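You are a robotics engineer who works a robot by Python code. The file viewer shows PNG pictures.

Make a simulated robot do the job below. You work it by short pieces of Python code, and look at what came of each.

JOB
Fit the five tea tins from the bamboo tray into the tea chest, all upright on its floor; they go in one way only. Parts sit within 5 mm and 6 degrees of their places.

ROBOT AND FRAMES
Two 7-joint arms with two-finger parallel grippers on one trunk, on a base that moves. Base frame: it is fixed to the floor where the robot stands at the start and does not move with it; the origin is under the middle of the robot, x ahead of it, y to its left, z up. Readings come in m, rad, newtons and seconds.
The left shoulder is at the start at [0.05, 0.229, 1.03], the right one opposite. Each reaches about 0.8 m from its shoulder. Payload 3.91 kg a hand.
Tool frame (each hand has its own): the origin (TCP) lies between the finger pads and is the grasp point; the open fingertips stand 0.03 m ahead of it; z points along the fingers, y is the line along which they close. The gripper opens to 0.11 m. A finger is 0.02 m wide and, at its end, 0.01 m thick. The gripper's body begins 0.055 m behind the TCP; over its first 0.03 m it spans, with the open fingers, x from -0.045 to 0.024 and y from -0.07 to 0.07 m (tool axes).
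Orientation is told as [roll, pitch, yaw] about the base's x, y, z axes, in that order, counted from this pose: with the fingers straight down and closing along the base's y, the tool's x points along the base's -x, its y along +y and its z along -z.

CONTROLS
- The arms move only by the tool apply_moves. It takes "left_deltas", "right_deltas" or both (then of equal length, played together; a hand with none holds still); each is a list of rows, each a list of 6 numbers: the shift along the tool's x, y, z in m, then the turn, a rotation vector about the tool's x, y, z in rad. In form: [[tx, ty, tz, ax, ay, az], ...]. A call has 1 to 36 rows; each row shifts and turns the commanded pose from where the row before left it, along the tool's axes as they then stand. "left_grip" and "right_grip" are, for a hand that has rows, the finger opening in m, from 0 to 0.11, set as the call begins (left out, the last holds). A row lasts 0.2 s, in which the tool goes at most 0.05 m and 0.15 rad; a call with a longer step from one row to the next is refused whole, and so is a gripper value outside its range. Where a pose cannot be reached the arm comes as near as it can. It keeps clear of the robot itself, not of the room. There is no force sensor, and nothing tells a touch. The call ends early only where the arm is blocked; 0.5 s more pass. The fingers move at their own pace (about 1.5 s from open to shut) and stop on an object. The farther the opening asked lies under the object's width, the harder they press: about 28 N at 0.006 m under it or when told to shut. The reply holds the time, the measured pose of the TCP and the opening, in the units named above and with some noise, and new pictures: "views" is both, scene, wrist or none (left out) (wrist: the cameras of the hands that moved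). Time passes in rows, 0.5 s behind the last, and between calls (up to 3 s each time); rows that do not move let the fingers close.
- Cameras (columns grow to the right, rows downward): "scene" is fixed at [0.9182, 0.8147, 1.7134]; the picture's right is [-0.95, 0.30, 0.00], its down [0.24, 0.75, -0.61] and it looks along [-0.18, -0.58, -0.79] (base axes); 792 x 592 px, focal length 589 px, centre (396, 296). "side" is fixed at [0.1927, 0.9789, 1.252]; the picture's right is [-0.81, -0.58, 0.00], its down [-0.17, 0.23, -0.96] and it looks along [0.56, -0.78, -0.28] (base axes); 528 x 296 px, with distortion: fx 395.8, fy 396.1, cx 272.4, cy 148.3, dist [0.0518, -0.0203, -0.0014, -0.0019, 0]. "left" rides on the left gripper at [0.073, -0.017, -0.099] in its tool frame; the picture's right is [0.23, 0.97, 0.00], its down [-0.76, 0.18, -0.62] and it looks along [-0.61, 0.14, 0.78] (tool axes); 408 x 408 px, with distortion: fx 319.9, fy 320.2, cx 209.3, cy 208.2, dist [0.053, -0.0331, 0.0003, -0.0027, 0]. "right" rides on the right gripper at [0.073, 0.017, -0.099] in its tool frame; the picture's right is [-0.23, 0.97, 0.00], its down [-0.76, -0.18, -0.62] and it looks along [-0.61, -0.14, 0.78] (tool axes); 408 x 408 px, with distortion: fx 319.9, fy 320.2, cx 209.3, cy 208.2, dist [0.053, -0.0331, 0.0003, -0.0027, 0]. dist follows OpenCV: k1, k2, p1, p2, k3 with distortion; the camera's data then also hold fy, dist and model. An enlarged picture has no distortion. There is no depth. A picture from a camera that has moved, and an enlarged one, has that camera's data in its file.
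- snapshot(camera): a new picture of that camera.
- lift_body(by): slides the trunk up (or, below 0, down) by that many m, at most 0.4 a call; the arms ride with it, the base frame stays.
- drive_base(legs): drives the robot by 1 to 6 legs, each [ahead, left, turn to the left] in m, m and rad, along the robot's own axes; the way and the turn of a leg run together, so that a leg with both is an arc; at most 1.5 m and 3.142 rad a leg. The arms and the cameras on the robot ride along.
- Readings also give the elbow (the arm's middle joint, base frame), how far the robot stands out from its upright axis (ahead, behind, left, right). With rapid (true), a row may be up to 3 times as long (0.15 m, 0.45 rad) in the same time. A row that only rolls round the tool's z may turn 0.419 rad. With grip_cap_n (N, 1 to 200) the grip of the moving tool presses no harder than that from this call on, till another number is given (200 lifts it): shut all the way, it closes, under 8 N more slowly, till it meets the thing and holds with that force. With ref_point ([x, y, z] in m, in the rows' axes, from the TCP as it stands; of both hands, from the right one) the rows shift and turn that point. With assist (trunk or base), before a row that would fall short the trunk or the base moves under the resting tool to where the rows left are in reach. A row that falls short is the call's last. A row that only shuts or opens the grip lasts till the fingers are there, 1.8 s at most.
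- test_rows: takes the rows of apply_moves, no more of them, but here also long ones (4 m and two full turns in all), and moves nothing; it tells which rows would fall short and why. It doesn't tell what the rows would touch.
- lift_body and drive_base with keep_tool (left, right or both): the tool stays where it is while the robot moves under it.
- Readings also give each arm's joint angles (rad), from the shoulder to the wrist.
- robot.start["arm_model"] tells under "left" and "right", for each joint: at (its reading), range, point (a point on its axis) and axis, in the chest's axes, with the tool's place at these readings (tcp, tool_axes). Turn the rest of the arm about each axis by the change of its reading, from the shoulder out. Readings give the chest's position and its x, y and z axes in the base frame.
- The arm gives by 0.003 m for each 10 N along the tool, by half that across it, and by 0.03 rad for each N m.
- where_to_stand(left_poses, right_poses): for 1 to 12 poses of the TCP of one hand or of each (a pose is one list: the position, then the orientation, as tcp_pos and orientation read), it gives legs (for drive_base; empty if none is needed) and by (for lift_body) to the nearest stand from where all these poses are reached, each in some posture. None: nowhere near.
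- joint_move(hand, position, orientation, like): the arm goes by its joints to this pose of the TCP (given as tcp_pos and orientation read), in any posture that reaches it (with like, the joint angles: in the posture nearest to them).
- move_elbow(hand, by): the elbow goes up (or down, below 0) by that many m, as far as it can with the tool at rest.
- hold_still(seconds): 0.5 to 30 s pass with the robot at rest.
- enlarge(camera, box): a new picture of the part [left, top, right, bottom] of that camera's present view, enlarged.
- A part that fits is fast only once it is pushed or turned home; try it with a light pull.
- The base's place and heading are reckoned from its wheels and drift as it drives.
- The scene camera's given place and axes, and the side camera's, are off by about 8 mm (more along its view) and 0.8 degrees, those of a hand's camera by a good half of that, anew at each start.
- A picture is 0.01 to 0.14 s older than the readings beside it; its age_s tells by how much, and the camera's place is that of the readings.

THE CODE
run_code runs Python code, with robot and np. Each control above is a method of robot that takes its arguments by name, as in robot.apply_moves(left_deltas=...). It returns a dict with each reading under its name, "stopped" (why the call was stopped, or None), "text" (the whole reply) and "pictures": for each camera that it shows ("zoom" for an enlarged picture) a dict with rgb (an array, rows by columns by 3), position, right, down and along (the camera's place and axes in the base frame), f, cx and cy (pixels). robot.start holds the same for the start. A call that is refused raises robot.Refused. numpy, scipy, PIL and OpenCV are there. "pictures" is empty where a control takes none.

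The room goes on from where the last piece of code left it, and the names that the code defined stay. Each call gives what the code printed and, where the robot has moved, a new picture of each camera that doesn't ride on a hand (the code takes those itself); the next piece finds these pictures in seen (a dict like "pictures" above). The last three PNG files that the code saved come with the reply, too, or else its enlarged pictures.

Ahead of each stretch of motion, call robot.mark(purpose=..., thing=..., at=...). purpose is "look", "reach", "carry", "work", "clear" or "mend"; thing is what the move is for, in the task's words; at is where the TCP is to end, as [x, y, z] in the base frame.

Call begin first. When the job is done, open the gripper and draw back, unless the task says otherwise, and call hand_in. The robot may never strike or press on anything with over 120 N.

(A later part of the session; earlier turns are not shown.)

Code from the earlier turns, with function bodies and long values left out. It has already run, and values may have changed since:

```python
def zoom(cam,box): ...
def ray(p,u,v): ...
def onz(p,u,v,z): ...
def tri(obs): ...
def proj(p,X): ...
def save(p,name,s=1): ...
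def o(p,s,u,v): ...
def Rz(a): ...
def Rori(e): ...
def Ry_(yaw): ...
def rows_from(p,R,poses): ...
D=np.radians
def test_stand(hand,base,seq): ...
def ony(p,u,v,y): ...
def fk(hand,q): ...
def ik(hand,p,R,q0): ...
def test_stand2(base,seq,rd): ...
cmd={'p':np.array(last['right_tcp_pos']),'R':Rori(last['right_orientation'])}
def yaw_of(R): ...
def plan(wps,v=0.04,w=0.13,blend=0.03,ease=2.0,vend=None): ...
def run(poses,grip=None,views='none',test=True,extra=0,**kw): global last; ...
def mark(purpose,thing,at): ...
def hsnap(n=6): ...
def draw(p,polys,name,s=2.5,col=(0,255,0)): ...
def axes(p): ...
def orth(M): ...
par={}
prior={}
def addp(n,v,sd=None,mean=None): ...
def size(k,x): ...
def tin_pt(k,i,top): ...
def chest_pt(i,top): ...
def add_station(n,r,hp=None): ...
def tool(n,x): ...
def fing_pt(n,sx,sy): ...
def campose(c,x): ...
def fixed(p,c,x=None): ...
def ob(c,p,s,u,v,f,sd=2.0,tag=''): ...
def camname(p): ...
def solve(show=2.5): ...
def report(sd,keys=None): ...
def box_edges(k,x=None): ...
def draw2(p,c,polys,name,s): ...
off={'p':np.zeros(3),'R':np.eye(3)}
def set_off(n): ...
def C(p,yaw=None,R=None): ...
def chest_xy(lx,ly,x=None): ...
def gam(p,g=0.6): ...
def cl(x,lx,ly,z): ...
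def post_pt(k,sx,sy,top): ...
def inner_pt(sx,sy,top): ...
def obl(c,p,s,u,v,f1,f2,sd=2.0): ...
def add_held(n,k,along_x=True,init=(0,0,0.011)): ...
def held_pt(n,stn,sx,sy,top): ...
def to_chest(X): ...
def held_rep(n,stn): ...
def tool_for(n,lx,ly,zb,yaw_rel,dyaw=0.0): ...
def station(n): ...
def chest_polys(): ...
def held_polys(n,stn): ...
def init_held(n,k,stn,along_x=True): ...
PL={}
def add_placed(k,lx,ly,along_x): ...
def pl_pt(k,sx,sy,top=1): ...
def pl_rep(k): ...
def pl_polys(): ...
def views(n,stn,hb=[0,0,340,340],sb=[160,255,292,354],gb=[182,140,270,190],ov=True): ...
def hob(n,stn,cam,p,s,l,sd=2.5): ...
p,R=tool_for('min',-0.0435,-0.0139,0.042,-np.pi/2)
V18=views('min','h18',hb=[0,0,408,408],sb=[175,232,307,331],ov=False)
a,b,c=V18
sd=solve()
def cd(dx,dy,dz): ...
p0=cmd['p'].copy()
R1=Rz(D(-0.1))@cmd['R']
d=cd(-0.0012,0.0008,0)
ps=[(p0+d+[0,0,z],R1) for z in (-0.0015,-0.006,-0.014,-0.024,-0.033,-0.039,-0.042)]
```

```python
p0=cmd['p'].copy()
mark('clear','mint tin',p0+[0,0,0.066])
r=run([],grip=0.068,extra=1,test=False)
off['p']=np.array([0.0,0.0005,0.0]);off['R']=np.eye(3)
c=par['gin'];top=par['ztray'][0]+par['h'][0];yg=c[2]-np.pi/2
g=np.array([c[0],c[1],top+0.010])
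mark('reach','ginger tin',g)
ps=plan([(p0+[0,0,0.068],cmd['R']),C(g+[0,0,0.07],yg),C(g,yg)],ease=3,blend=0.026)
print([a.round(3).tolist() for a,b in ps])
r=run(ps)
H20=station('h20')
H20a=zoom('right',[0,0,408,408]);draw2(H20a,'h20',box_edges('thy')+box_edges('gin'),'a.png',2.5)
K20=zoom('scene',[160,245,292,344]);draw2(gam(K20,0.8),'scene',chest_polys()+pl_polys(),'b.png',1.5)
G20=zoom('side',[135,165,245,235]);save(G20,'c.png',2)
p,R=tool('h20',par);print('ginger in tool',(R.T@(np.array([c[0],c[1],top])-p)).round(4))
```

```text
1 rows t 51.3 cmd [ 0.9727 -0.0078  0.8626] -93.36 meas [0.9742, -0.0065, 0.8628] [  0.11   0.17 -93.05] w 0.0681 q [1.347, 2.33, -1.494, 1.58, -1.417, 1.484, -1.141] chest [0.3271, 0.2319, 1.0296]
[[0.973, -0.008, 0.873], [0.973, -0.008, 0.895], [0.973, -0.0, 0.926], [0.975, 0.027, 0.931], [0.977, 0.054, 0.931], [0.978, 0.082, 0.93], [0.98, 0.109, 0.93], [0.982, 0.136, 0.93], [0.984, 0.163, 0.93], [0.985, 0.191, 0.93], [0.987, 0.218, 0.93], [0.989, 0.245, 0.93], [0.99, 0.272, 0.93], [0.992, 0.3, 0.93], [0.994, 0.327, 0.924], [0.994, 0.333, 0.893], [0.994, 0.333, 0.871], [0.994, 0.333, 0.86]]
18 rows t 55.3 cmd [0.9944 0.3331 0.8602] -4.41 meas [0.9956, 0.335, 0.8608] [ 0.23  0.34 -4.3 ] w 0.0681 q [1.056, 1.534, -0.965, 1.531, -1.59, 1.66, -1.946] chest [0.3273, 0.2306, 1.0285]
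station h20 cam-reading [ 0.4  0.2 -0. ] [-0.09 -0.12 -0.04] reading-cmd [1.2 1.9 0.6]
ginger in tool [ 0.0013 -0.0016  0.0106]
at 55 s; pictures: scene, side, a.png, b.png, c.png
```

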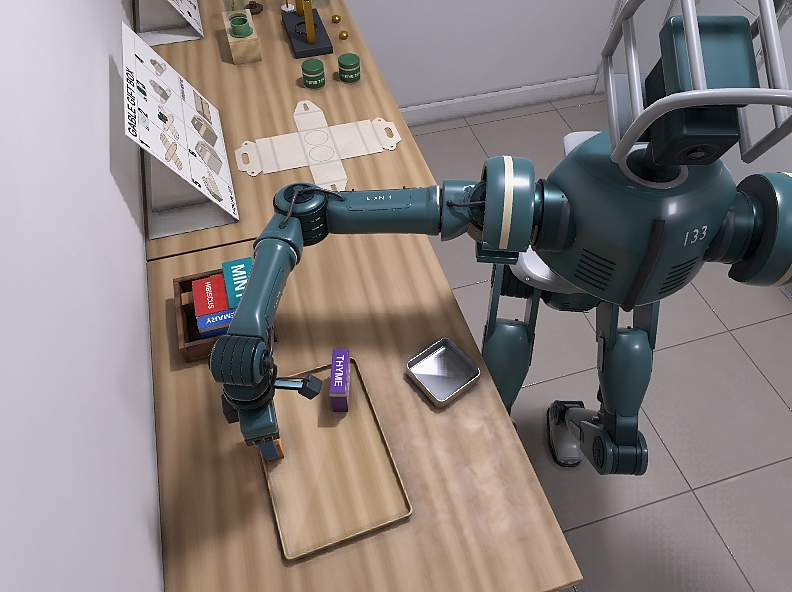

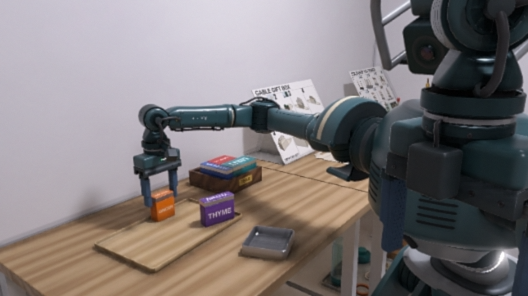

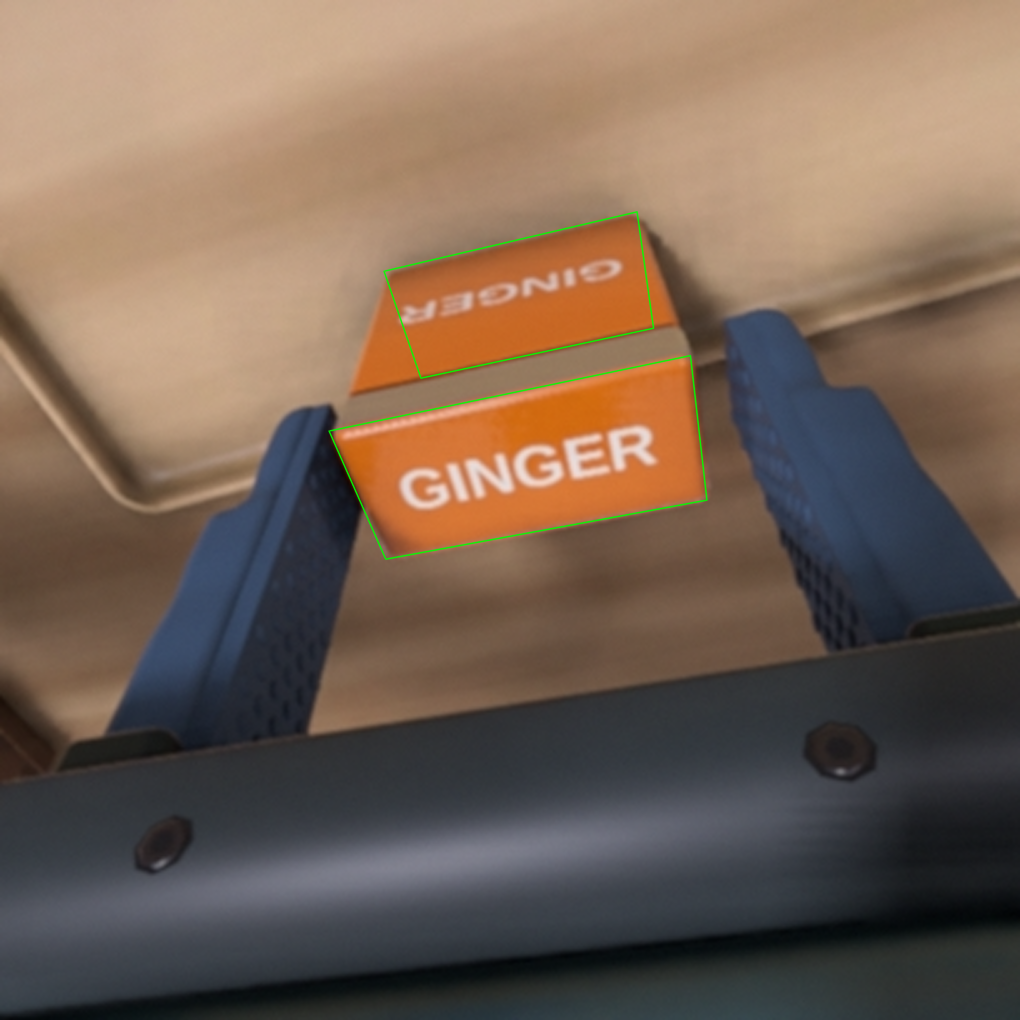

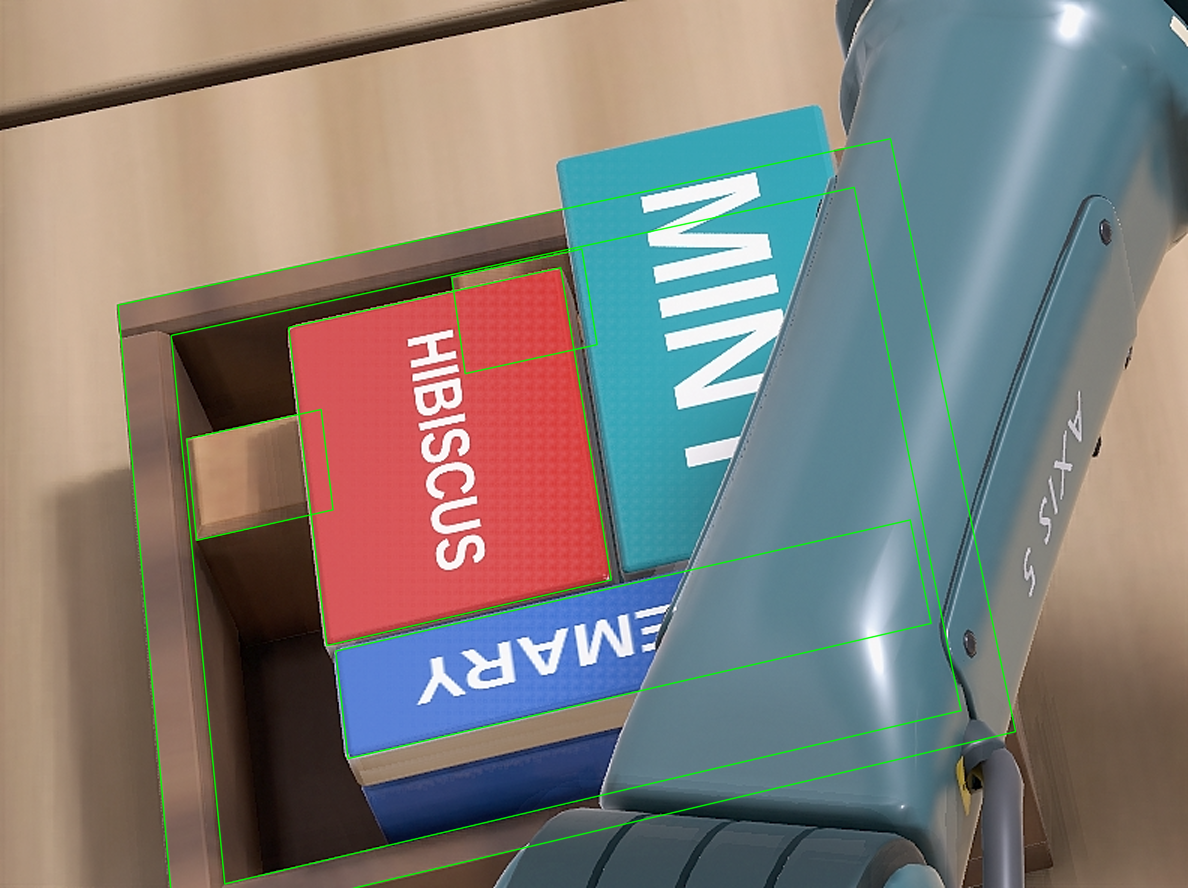

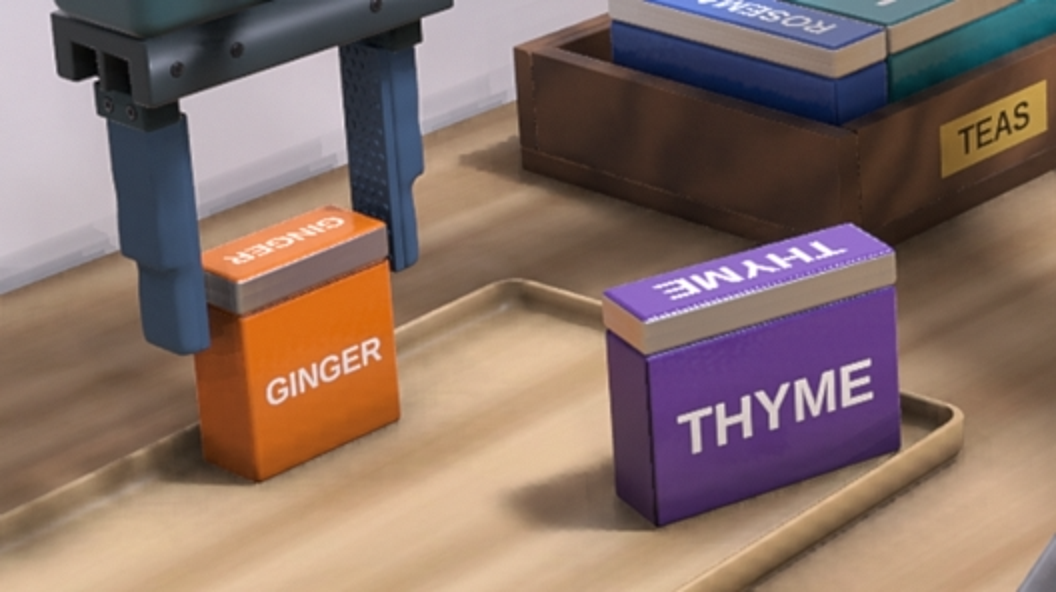

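```python
add_placed('min',-0.0435,-0.014,False)
ob('scene',K20,1.5,556,161,pl_pt('min',1,-1),2.5,'plm');ob('scene',K20,1.5,820,104,pl_pt('min',-1,-1),2.5,'plm');ob('scene',K20,1.5,623,575,pl_pt('min',1,1),2.5,'plm')
r=run([],grip=0.0,extra=1,test=False)
H21=station('h21');init_held('gin','gin','h21',along_x=False)
off['p']=np.array([-0.0003,0.0015,0.0005]);off['R']=np.eye(3)
p,R=tool_for('gin',0.0435,-0.0625,0.048,-np.pi/2)
mark('carry','ginger tin',tool_for('gin',0.0435,-0.058,0,-np.pi/2)[0])
p0=cmd['p'].copy()
ps=plan([(np.r_[p0[:2],0.964],cmd['R']),C(np.r_[p[0],p[1]-0.002,0.964],R=R),C(p,R=R)],ease=3,blend=0.022,v=0.035)
print([a.round(3).tolist() for a,b in ps])
r=run(ps)
H22=station('h22');held_rep('gin','h22')
V22=views('gin','h22',hb=[0,0,408,408],sb=[150,235,282,334],gb=[182,132,270,182],ov=False)
```

```text
1 rows t 56.4 cmd [0.9944 0.3331 0.8602] -4.41 meas [0.9949, 0.3353, 0.8625] [ 0.23  0.34 -4.3 ] w 0.0558 q [1.056, 1.534, -0.963, 1.531, -1.59, 1.663, -1.946] chest [0.3273, 0.2306, 1.0285]
station h21 cam-reading [-0.6 -0.8 -0.2] [-0.13 -0.18 -0.06] reading-cmd [0.5 2.2 2.3]
held init [0.0001 0.     0.0122]
[[0.994, 0.333, 0.87], [0.994, 0.333, 0.889], [0.994, 0.333, 0.918], [0.995, 0.332, 0.951], [0.999, 0.307, 0.964], [1.004, 0.278, 0.964], [1.01, 0.25, 0.964], [1.015, 0.221, 0.964], [1.02, 0.193, 0.964], [1.025, 0.164, 0.964], [1.03, 0.136, 0.964], [1.036, 0.107, 0.964], [1.041, 0.078, 0.964], [1.046, 0.05, 0.964], [1.051, 0.021, 0.964], [1.057, -0.007, 0.963], [1.06, -0.023, 0.944], [1.06, -0.022, 0.925], [1.06, -0.022, 0.915]]
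19 rows t 60.7 cmd [ 1.0596 -0.0218  0.9153] -93.49 meas [1.0613, -0.0206, 0.9143] [  0.11   0.17 -93.28] w 0.0558 q [1.157, 2.059, -1.253, 1.047, -1.379, 1.616, -1.363] chest [0.3273, 0.2306, 1.0284]
station h22 cam-reading [0.8 0.1 1.4] [-0.05 -0.17 -0.13] reading-cmd [ 1.7  1.2 -1. ]
top [[73.8, -49.1, 113.6], [18.0, -49.2, 113.4], [18.1, -76.1, 113.3], [73.9, -75.9, 113.5]] c [ 46.  -62.6 113.4]
bot [[74.0, -48.9, 47.4], [18.3, -49.0, 47.2], [18.3, -75.9, 47.1], [74.1, -75.7, 47.3]] c [ 46.2 -62.4  47.2]
at 61 s; pictures: scene, side, a.png, b.png, c.png
```

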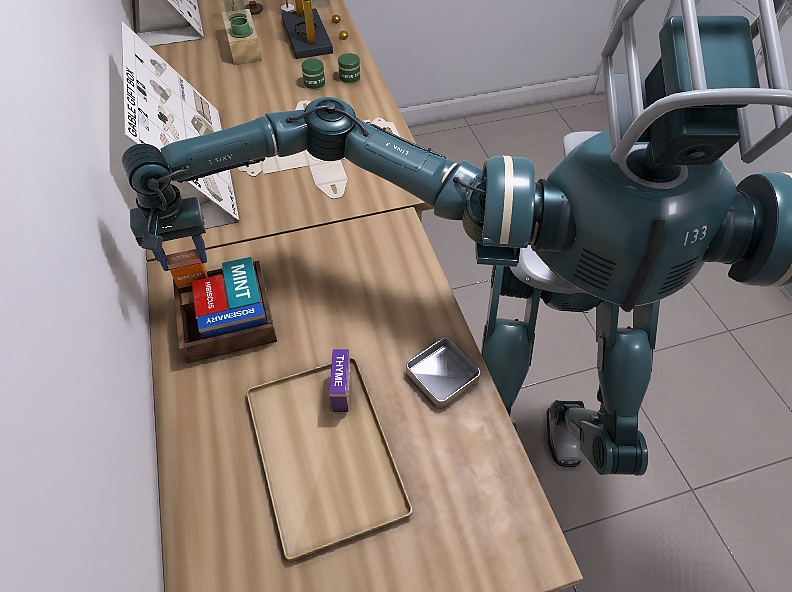

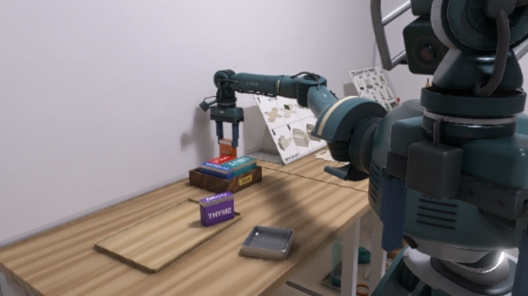

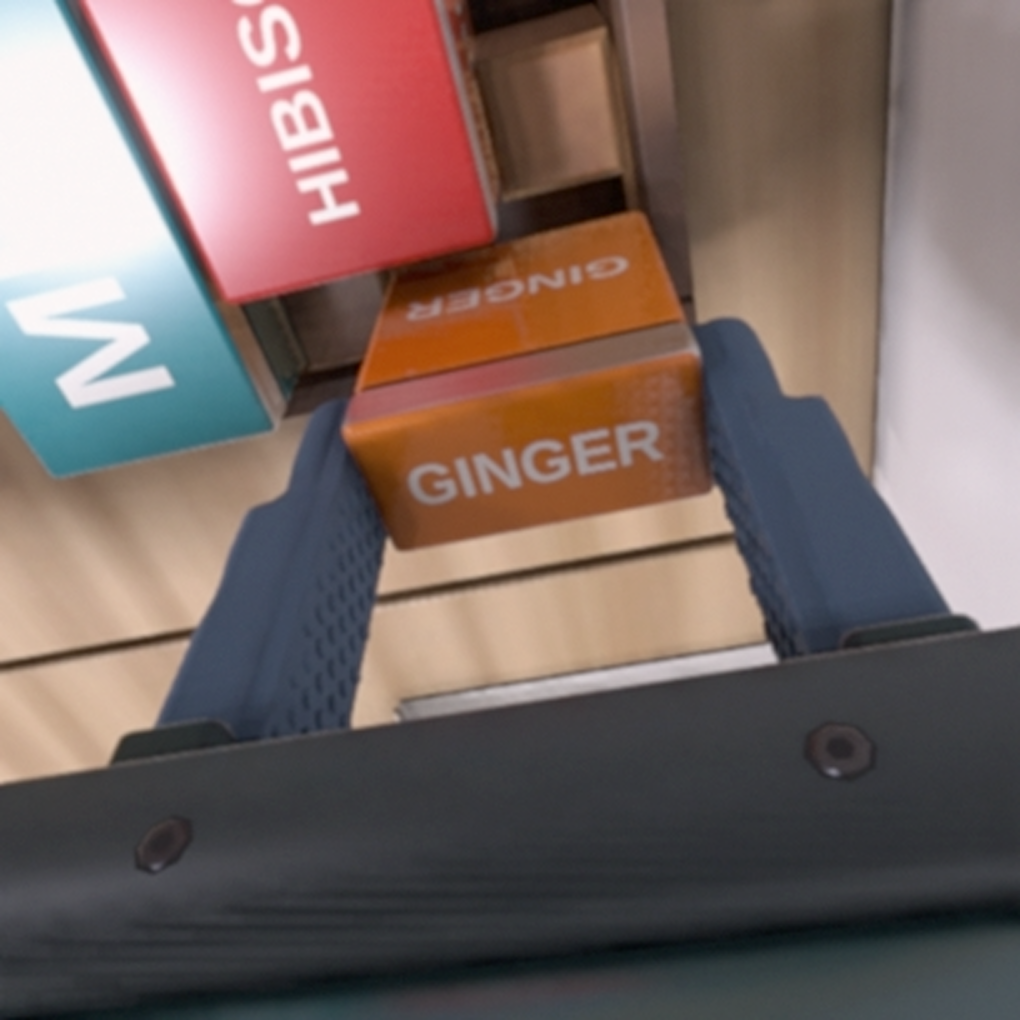

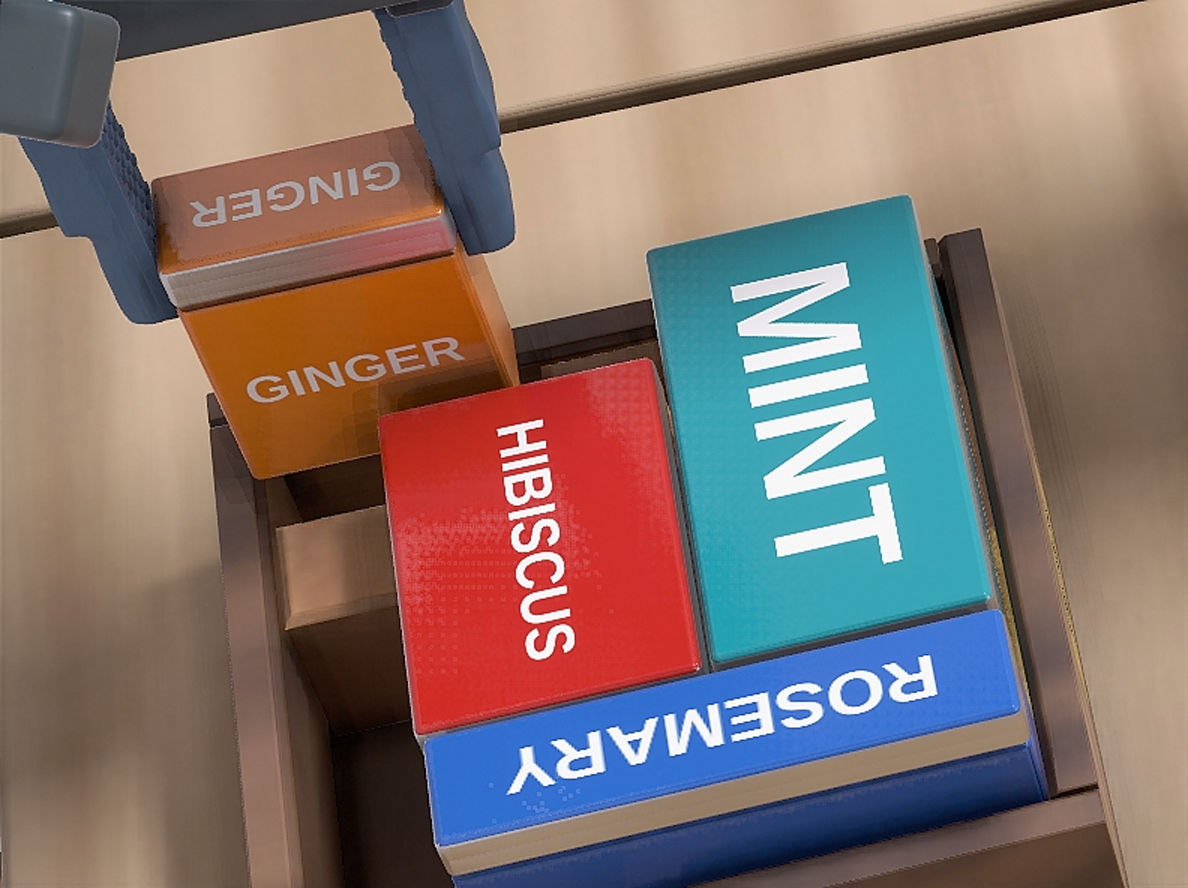

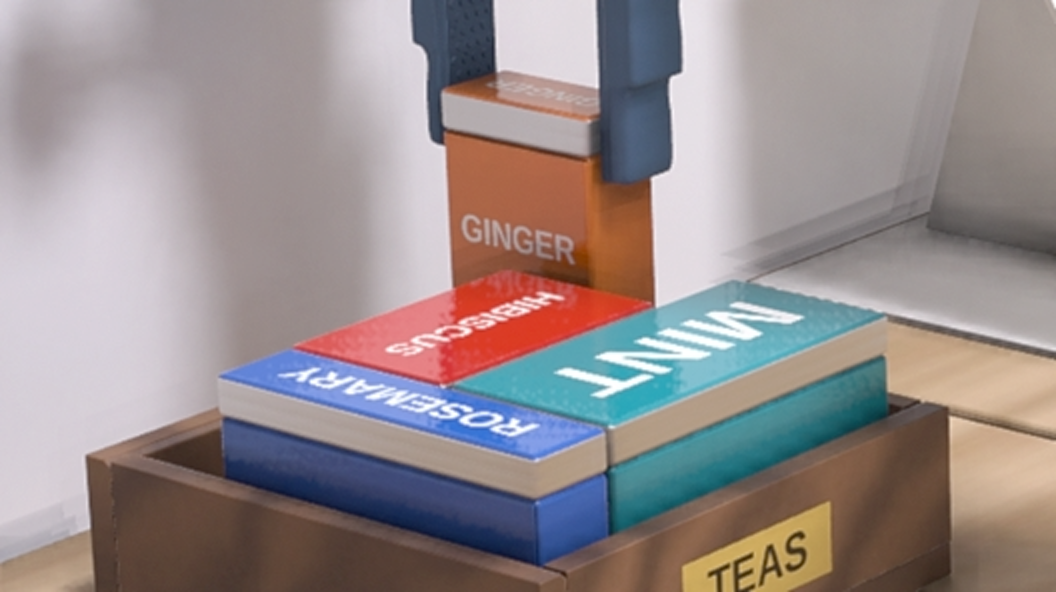

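```python
a,b,c=V22
hob('gin','h22','h22',a,2.5,[((1,-1,1),(341,427)),((1,1,1),(699,349)),((-1,1,1),(713,492)),((-1,-1,1),(397,551)),((1,1,0),(641,209))],3)
for uv,f in [((227,304),pl_pt('hib',-1,-1)),((495,241),pl_pt('hib',1,-1)),((53,479),pl_pt('min',-1,-1)),((275,429),pl_pt('min',1,-1)),((624,175),post_pt('postA',1,-1,1)),((607,24),post_pt('postA',1,1,1))]: ob('h22',a,2.5,*uv,f,3,'h22 %s'%(uv,))
for uv in [(664,5),(693,290)]: obl('h22',a,2.5,*uv,chest_pt(0,1),chest_pt(3,1),2.5)
obl('h22',a,2.5,290,417,chest_pt(0,1),chest_pt(1,1),2.5)
hob('gin','h22','scene',b,1.5,[((-1,1,1),(151,180)),((1,1,1),(161,278)),((1,-1,1),(446,213)),((1,1,0),(256,480))])
ob('scene',b,1.5,991,602,pl_pt('min',-1,1),2.5,'plm')
hob('gin','h22','side',c,2,[((1,1,1),(441,91)),((1,-1,1),(588,120)),((-1,1,1),(499,69))])
ob('side',c,2,886,316,pl_pt('min',-1,-1),2.5,'plm');ob('side',c,2,731,279,pl_pt('min',1,-1),2.5,'plm')
prior['st_h22']=(np.zeros(6),np.array([0.0008]*3+[D(0.15)]*3))
sd=solve();report(sd,['st_h22','held_gin','postA']);held_rep('gin','h22');[pl_rep(k) for k in PL];set_off('h22')
```

```text
rms 0.53 []
st_h22 [-0.0004  0.0002 -0.0001  0.0001 -0.0009  0.0001] +- [0.0004 0.0005 0.0005 0.0025 0.0024 0.0023]
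held_gin [ 0.0007 -0.0003  0.0125  0.0026 -0.0112 -0.0128] +- [0.0005 0.0003 0.0009 0.0066 0.0086 0.0081]
postA [ 0.0579 -0.0289] +- [0.0002 0.0003]
top [[72.8, -47.9, 113.1], [17.1, -48.8, 113.0], [17.5, -75.6, 113.2], [73.3, -74.7, 113.3]] c [ 45.2 -61.8 113.1]
bot [[73.0, -48.5, 46.8], [17.2, -49.4, 46.7], [17.6, -76.2, 47.0], [73.4, -75.3, 47.1]] c [ 45.3 -62.3  46.9]
ros c [-15.4  58.6] yaw -0.01 [[41.4, 45.2], [-72.2, 45.2], [-72.2, 72.0], [41.4, 72.0]]
hib c [15.2  0.9] yaw 0.17 [[43.2, -41.4], [-12.5, -41.5], [-12.8, 43.2], [43.0, 43.3]]
min c [-43.  -14.4] yaw 0.05 [[-15.1, -71.2], [-70.9, -71.2], [-71.0, 42.4], [-15.2, 42.5]]
off mm [ 1.7  1.4 -0.3] deg [ 0.14 -0.26  0.16]
at 61 s; pictures: none, as the robot has not moved
```

```python
p,R=tool_for('gin',0.0435,-0.0578,0.042,-np.pi/2,dyaw=D(0.25))
r=run(plan([C(p,R=R)],v=0.01))
H23=station('h23');held_rep('gin','h23')
V23=views('gin','h23',hb=[0,0,408,408],sb=[150,235,282,334],gb=[182,132,270,182],ov=False)
```

```text
3 rows t 61.7 cmd [ 1.0582 -0.0178  0.9104] -94.14 meas [1.0593, -0.0161, 0.9103] [ -0.29   0.23 -93.68] w 0.0558 q [1.161, 2.059, -1.267, 1.059, -1.37, 1.613, -1.342] chest [0.3273, 0.2306, 1.0285]
station h23 cam-reading [-1.1 -1.5 -0.4] [ 0.12 -0.05 -0.19] reading-cmd [ 1.1  1.7 -0.1]
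top [[70.1, -44.8, 108.0], [14.4, -45.2, 108.4], [14.6, -72.0, 108.6], [70.4, -71.6, 108.2]] c [ 42.4 -58.4 108.3]
bot [[69.7, -45.2, 41.8], [13.9, -45.6, 42.2], [14.1, -72.4, 42.3], [69.9, -72.0, 41.9]] c [ 41.9 -58.8  42. ]
at 62 s; pictures: scene, side, a.png, b.png, c.png
```

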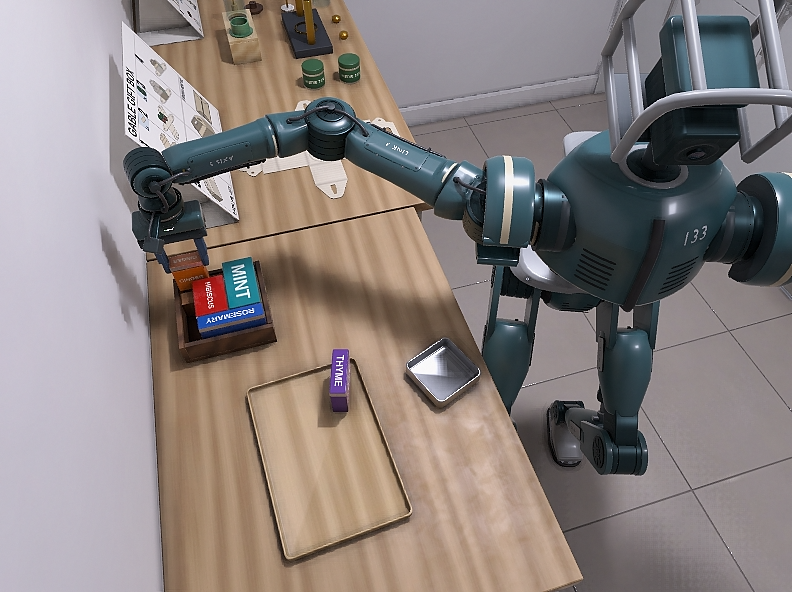

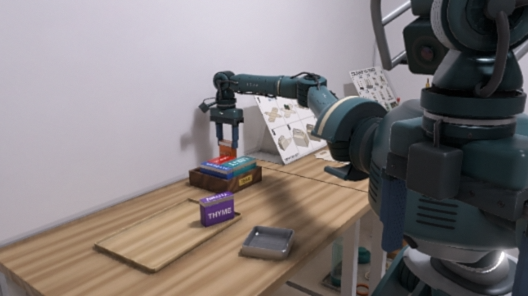

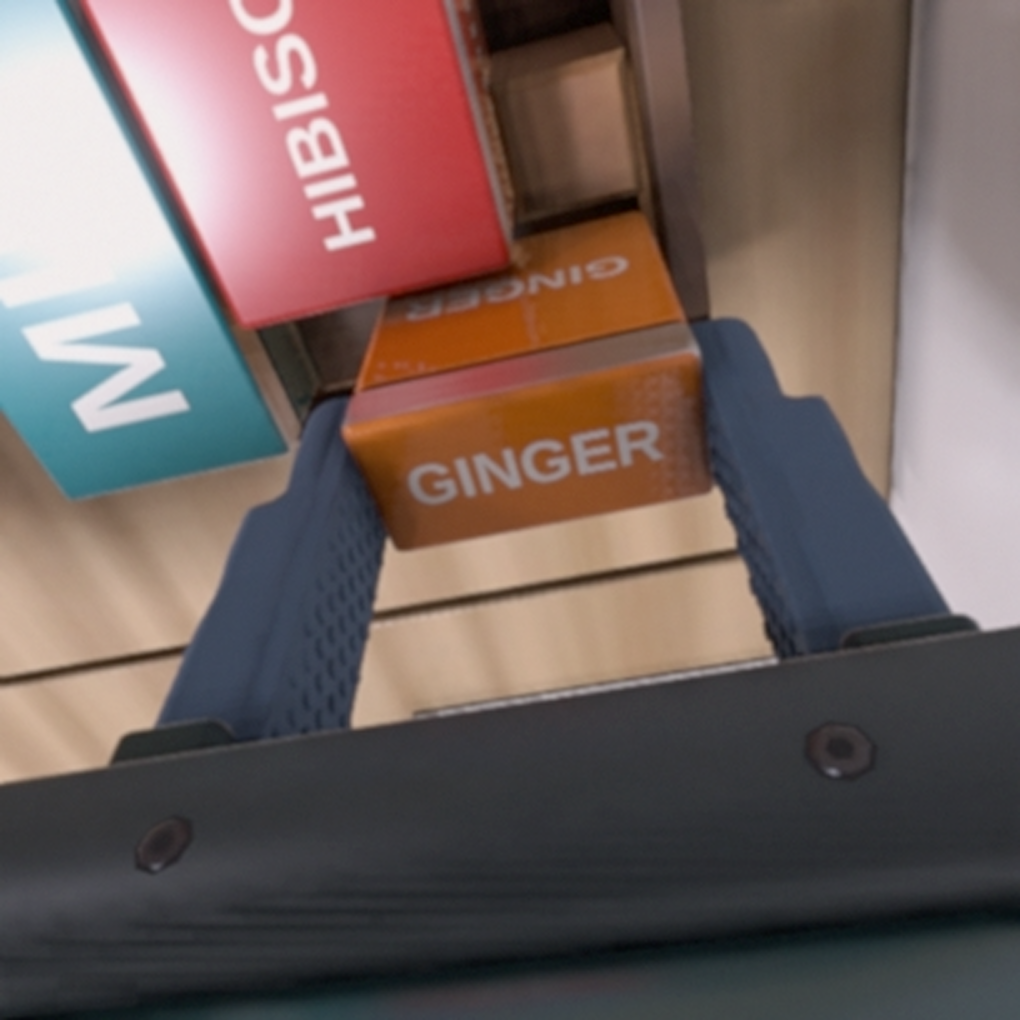

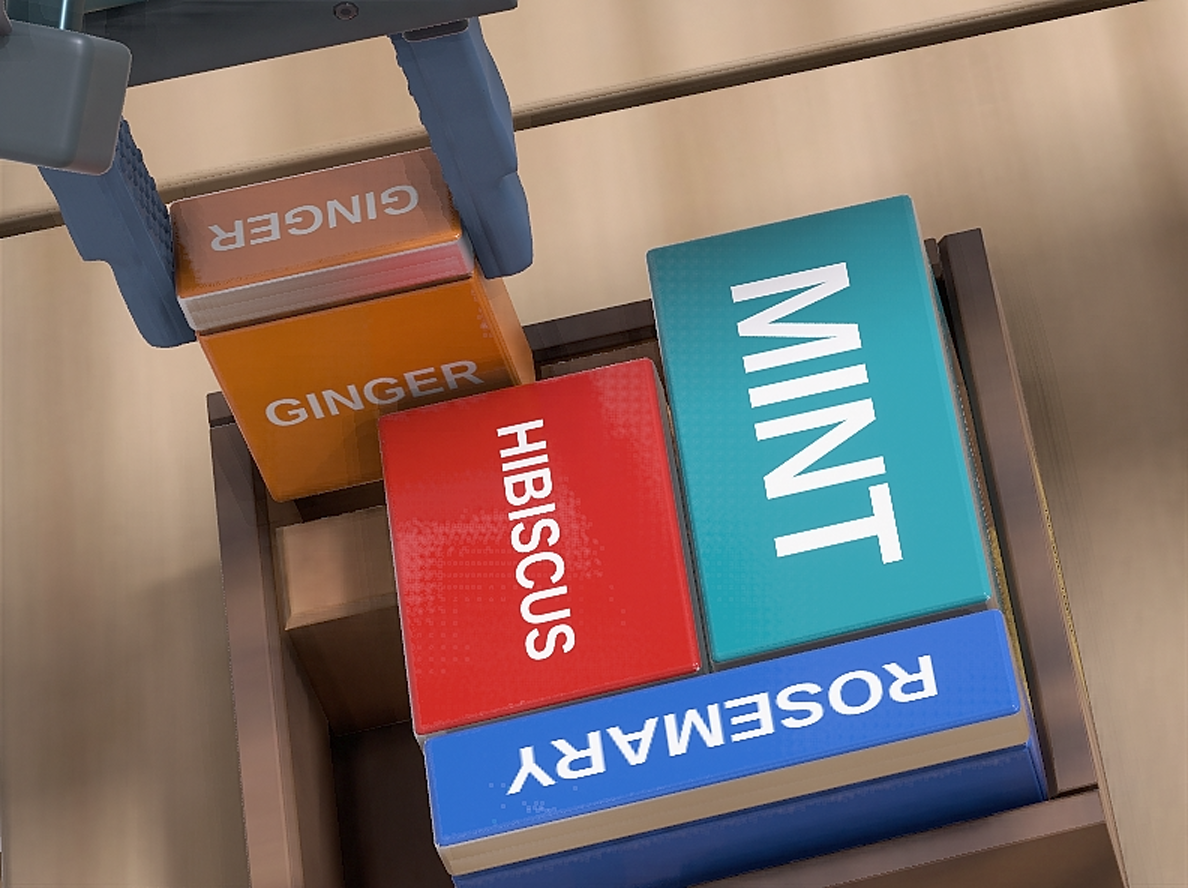

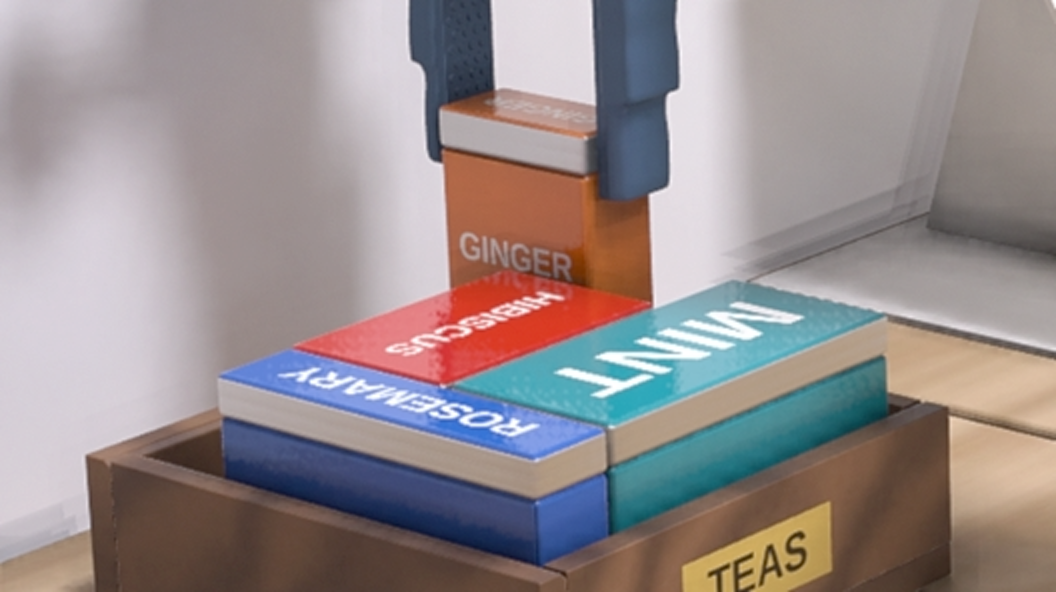

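```python
a,b,c=V23
for uv,f in [((244,331),pl_pt('hib',-1,-1)),((513,267),pl_pt('hib',1,-1)),((70,500),pl_pt('min',-1,-1)),((289,452),pl_pt('min',1,-1)),((640,195),post_pt('postA',1,-1,1)),((624,46),post_pt('postA',1,1,1))]: ob('h23',a,2.5,*uv,f,3,'h23 %s'%(uv,))
for uv in [(680,5),(709,310)]: obl('h23',a,2.5,*uv,chest_pt(0,1),chest_pt(3,1),2.5)
hob('gin','h23','scene',b,1.5,[((-1,1,1),(169,203)),((1,1,1),(179,301)),((1,-1,1),(464,236)),((1,1,0),(275,503))])
hob('gin','h23','side',c,2,[((1,1,1),(438,109)),((1,-1,1),(585,139)),((-1,1,1),(497,87))])
prior['st_h23']=(np.zeros(6),np.array([0.0008]*3+[D(0.15)]*3))
sd=solve();report(sd,['st_h23','held_gin']);held_rep('gin','h23');set_off('h23')
```

```text
rms 0.53 []
st_h23 [ 0.0005  0.0003  0.0006  0.0005 -0.0013 -0.0001] +- [0.0004 0.0004 0.0005 0.0025 0.0024 0.0023]
held_gin [ 0.0008 -0.0003  0.0122 -0.0004 -0.014  -0.018 ] +- [0.0005 0.0002 0.0008 0.0052 0.0072 0.0067]
top [[70.6, -44.2, 109.0], [14.8, -45.0, 109.2], [15.2, -71.8, 109.4], [71.0, -71.0, 109.2]] c [ 42.9 -58.  109.2]
bot [[70.4, -44.8, 42.8], [14.7, -45.5, 42.9], [15.0, -72.3, 43.1], [70.8, -71.6, 43.0]] c [ 42.7 -58.5  42.9]
off mm [1.1 1.3 0.3] deg [-0.15  0.1   0.37]
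at 62 s; pictures: none, as the robot has not moved
```

```python
p0=cmd['p'].copy();R1=Rz(D(-0.35))@cmd['R']
d=cd(0.0007,0.0005,0)
ps=[(p0+d+[0,0,z],R1) for z in (-0.002,-0.007,-0.015,-0.025,-0.034,-0.040,-0.0428)]
r=run(ps)
H24=station('h24');held_rep('gin','h24')
V24=views('gin','h24',hb=[0,0,408,408],sb=[150,245,282,344],gb=[182,140,270,190])
```

```text
7 rows t 63.4 cmd [ 1.0589 -0.0174  0.8676] -94.49 meas [1.0594, -0.0155, 0.8688] [  0.     0.74 -94.31] w 0.0558 q [1.215, 2.059, -1.424, 1.094, -1.333, 1.496, -1.33] chest [0.3272, 0.2306, 1.0285]
station h24 cam-reading [-0.3  0.2  0.2] [ 0.11  0.01 -0.05] reading-cmd [0.5 1.9 1.2]
top [[70.7, -43.2, 67.4], [14.9, -43.4, 67.4], [15.0, -70.2, 67.4], [70.8, -70.0, 67.4]] c [ 42.9 -56.7  67.4]
bot [[70.7, -43.2, 1.2], [14.9, -43.4, 1.1], [15.0, -70.2, 1.2], [70.8, -70.0, 1.2]] c [ 42.9 -56.7   1.2]
at 63 s; pictures: scene, side, a.png, b.png, c.png
```

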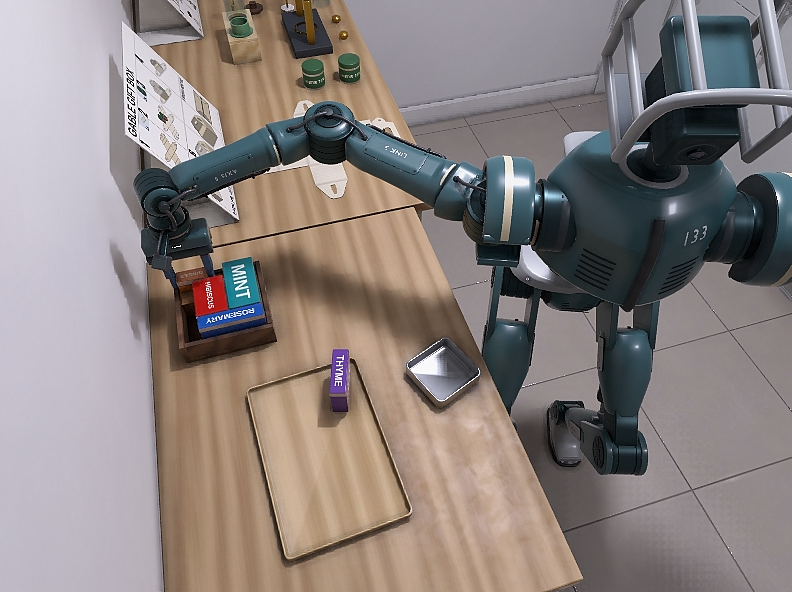

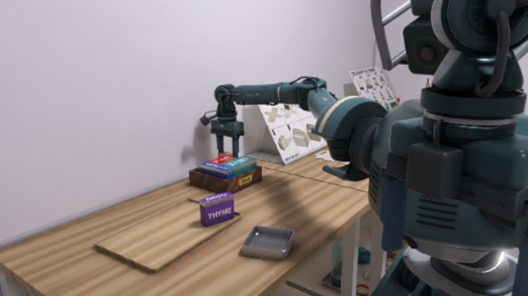

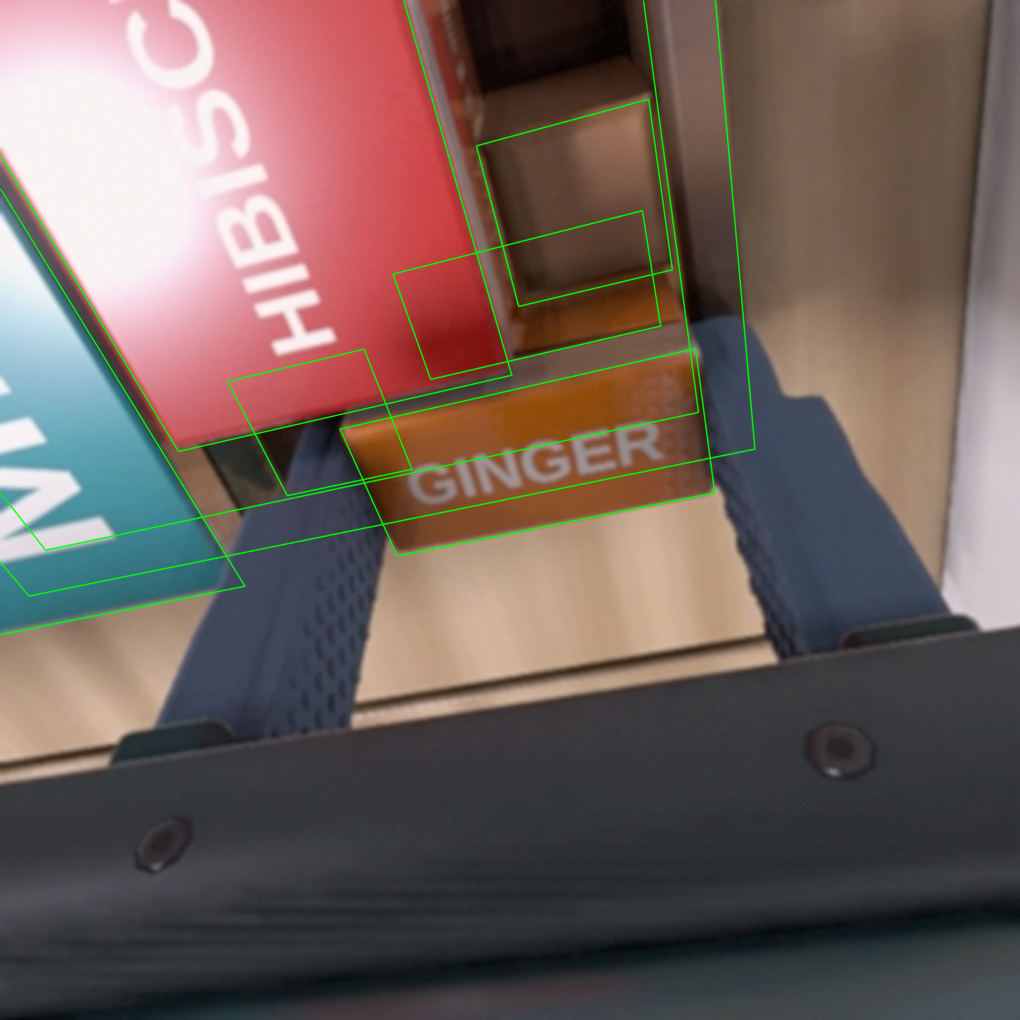

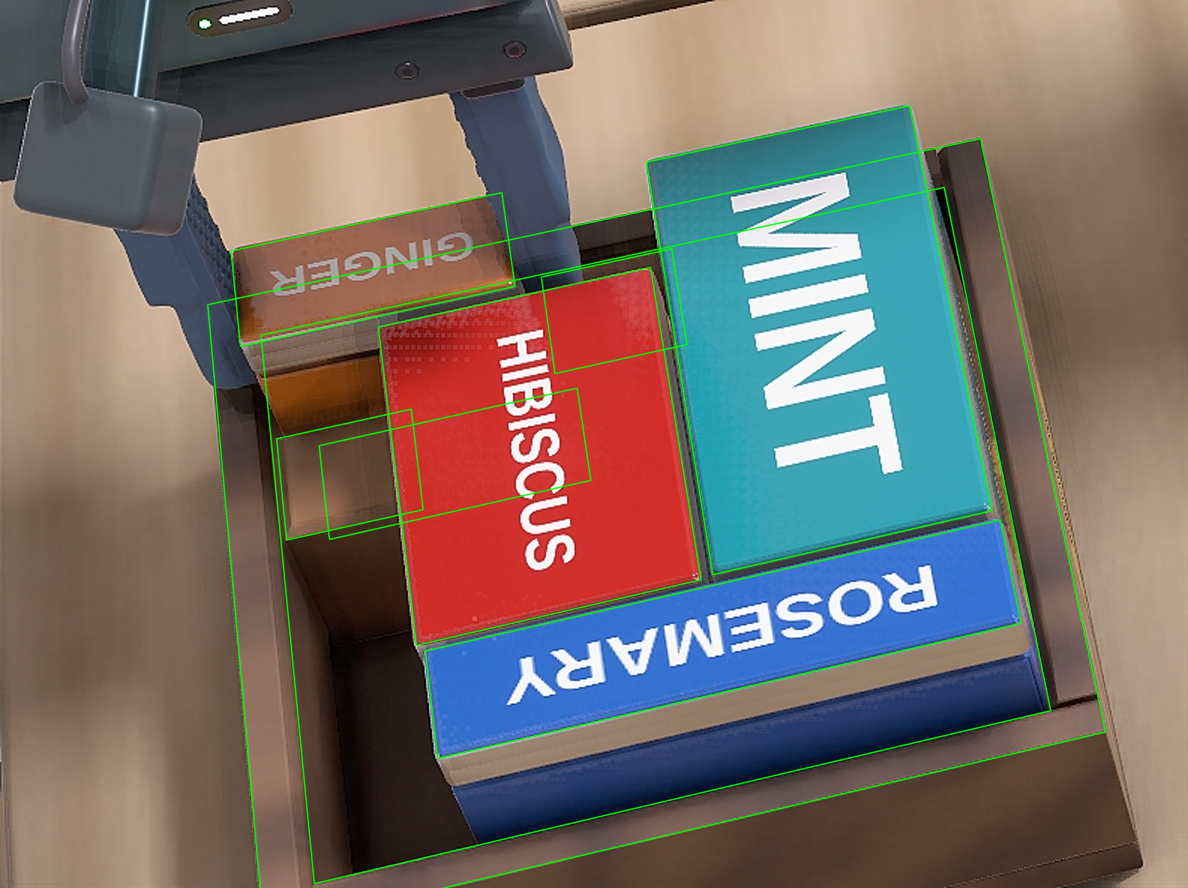

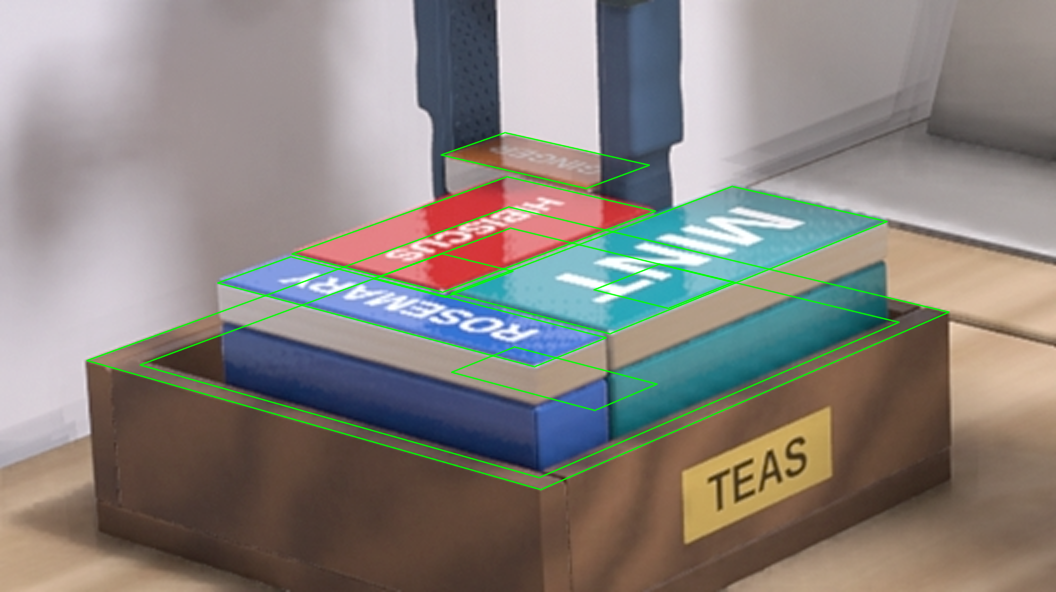

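```python
p0=cmd['p'].copy()
mark('clear','ginger tin',p0+[0,0,0.045])
r=run([],grip=0.067,extra=1,test=False)
off['p']=np.array([0.0003,0.001,0.0]);off['R']=np.eye(3)
c=par['thy'];top=par['ztray'][0]+par['h'][0];yt=c[2]-np.pi/2
g=np.array([c[0],c[1],top+0.010])
ps=plan([(p0+[0,0,0.062],cmd['R']),C(g+[0,0,0.07],yt),C(g,yt)],ease=3,blend=0.026)
print([a.round(3).tolist() for a,b in ps])
print(robot.test_rows(right_deltas=rows_from(cmd['p'],cmd['R'],ps))['text'])
r=run(ps[:2])
mark('reach','thyme tin',g)
r=run(plan([(p0+[0,0,0.062],cmd['R']),C(g+[0,0,0.07],yt),C(g,yt)],ease=3,blend=0.026),grip=0.098)
H25=station('h25')
H25a=zoom('right',[0,0,408,408]);draw2(H25a,'h25',box_edges('thy'),'a.png',2.5)
K25=zoom('scene',[150,245,282,344]);draw2(gam(K25,0.8),'scene',chest_polys()+pl_polys(),'b.png',1.5)
G25=zoom('side',[160,145,280,240]);save(G25,'c.png',2)
p,R=tool('h25',par);print('thyme in tool',(R.T@(np.array([c[0],c[1],top])-p)).round(4))
```

```text
1 rows t 63.9 cmd [ 1.0589 -0.0174  0.8676] -94.49 meas [1.0587, -0.016, 0.8678] [ -0.11   0.46 -94.19] w 0.0667 q [1.213, 2.059, -1.428, 1.096, -1.335, 1.492, -1.326] chest [0.3272, 0.2305, 1.0284]
[[1.059, -0.017, 0.878], [1.059, -0.017, 0.9], [1.052, -0.007, 0.927], [1.033, 0.021, 0.93], [1.014, 0.048, 0.93], [0.995, 0.076, 0.93], [0.976, 0.104, 0.93], [0.957, 0.131, 0.93], [0.938, 0.159, 0.93], [0.919, 0.186, 0.93], [0.9, 0.214, 0.93], [0.881, 0.242, 0.93], [0.862, 0.269, 0.923], [0.858, 0.274, 0.893], [0.858, 0.274, 0.871], [0.858, 0.274, 0.86]]
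every row is in reach
2 rows t 64.8 cmd [ 1.0589 -0.0174  0.9   ] -94.49 meas [1.0602, -0.0171, 0.8995] [ -0.11   0.46 -94.19] w 0.0667 q [1.159, 2.061, -1.306, 1.066, -1.346, 1.573, -1.335] chest [0.3273, 0.2306, 1.0284]
15 rows t 68.4 cmd [0.8583 0.2739 0.8601] -20.22 meas [0.8595, 0.2767, 0.8616] [ -0.17   0.11 -20.23] w 0.0978 q [1.155, 1.906, -1.183, 2.171, -1.461, 1.492, -1.374] chest [0.3278, 0.2318, 1.0321]
station h25 cam-reading [-0.6  0.8 -0.4] [ 0.06  0.1  -0.09] reading-cmd [1.2 2.8 1.5]
thyme in tool [-0.0003 -0.0022  0.0112]
at 68 s; pictures: scene, side, a.png, b.png, c.png
```

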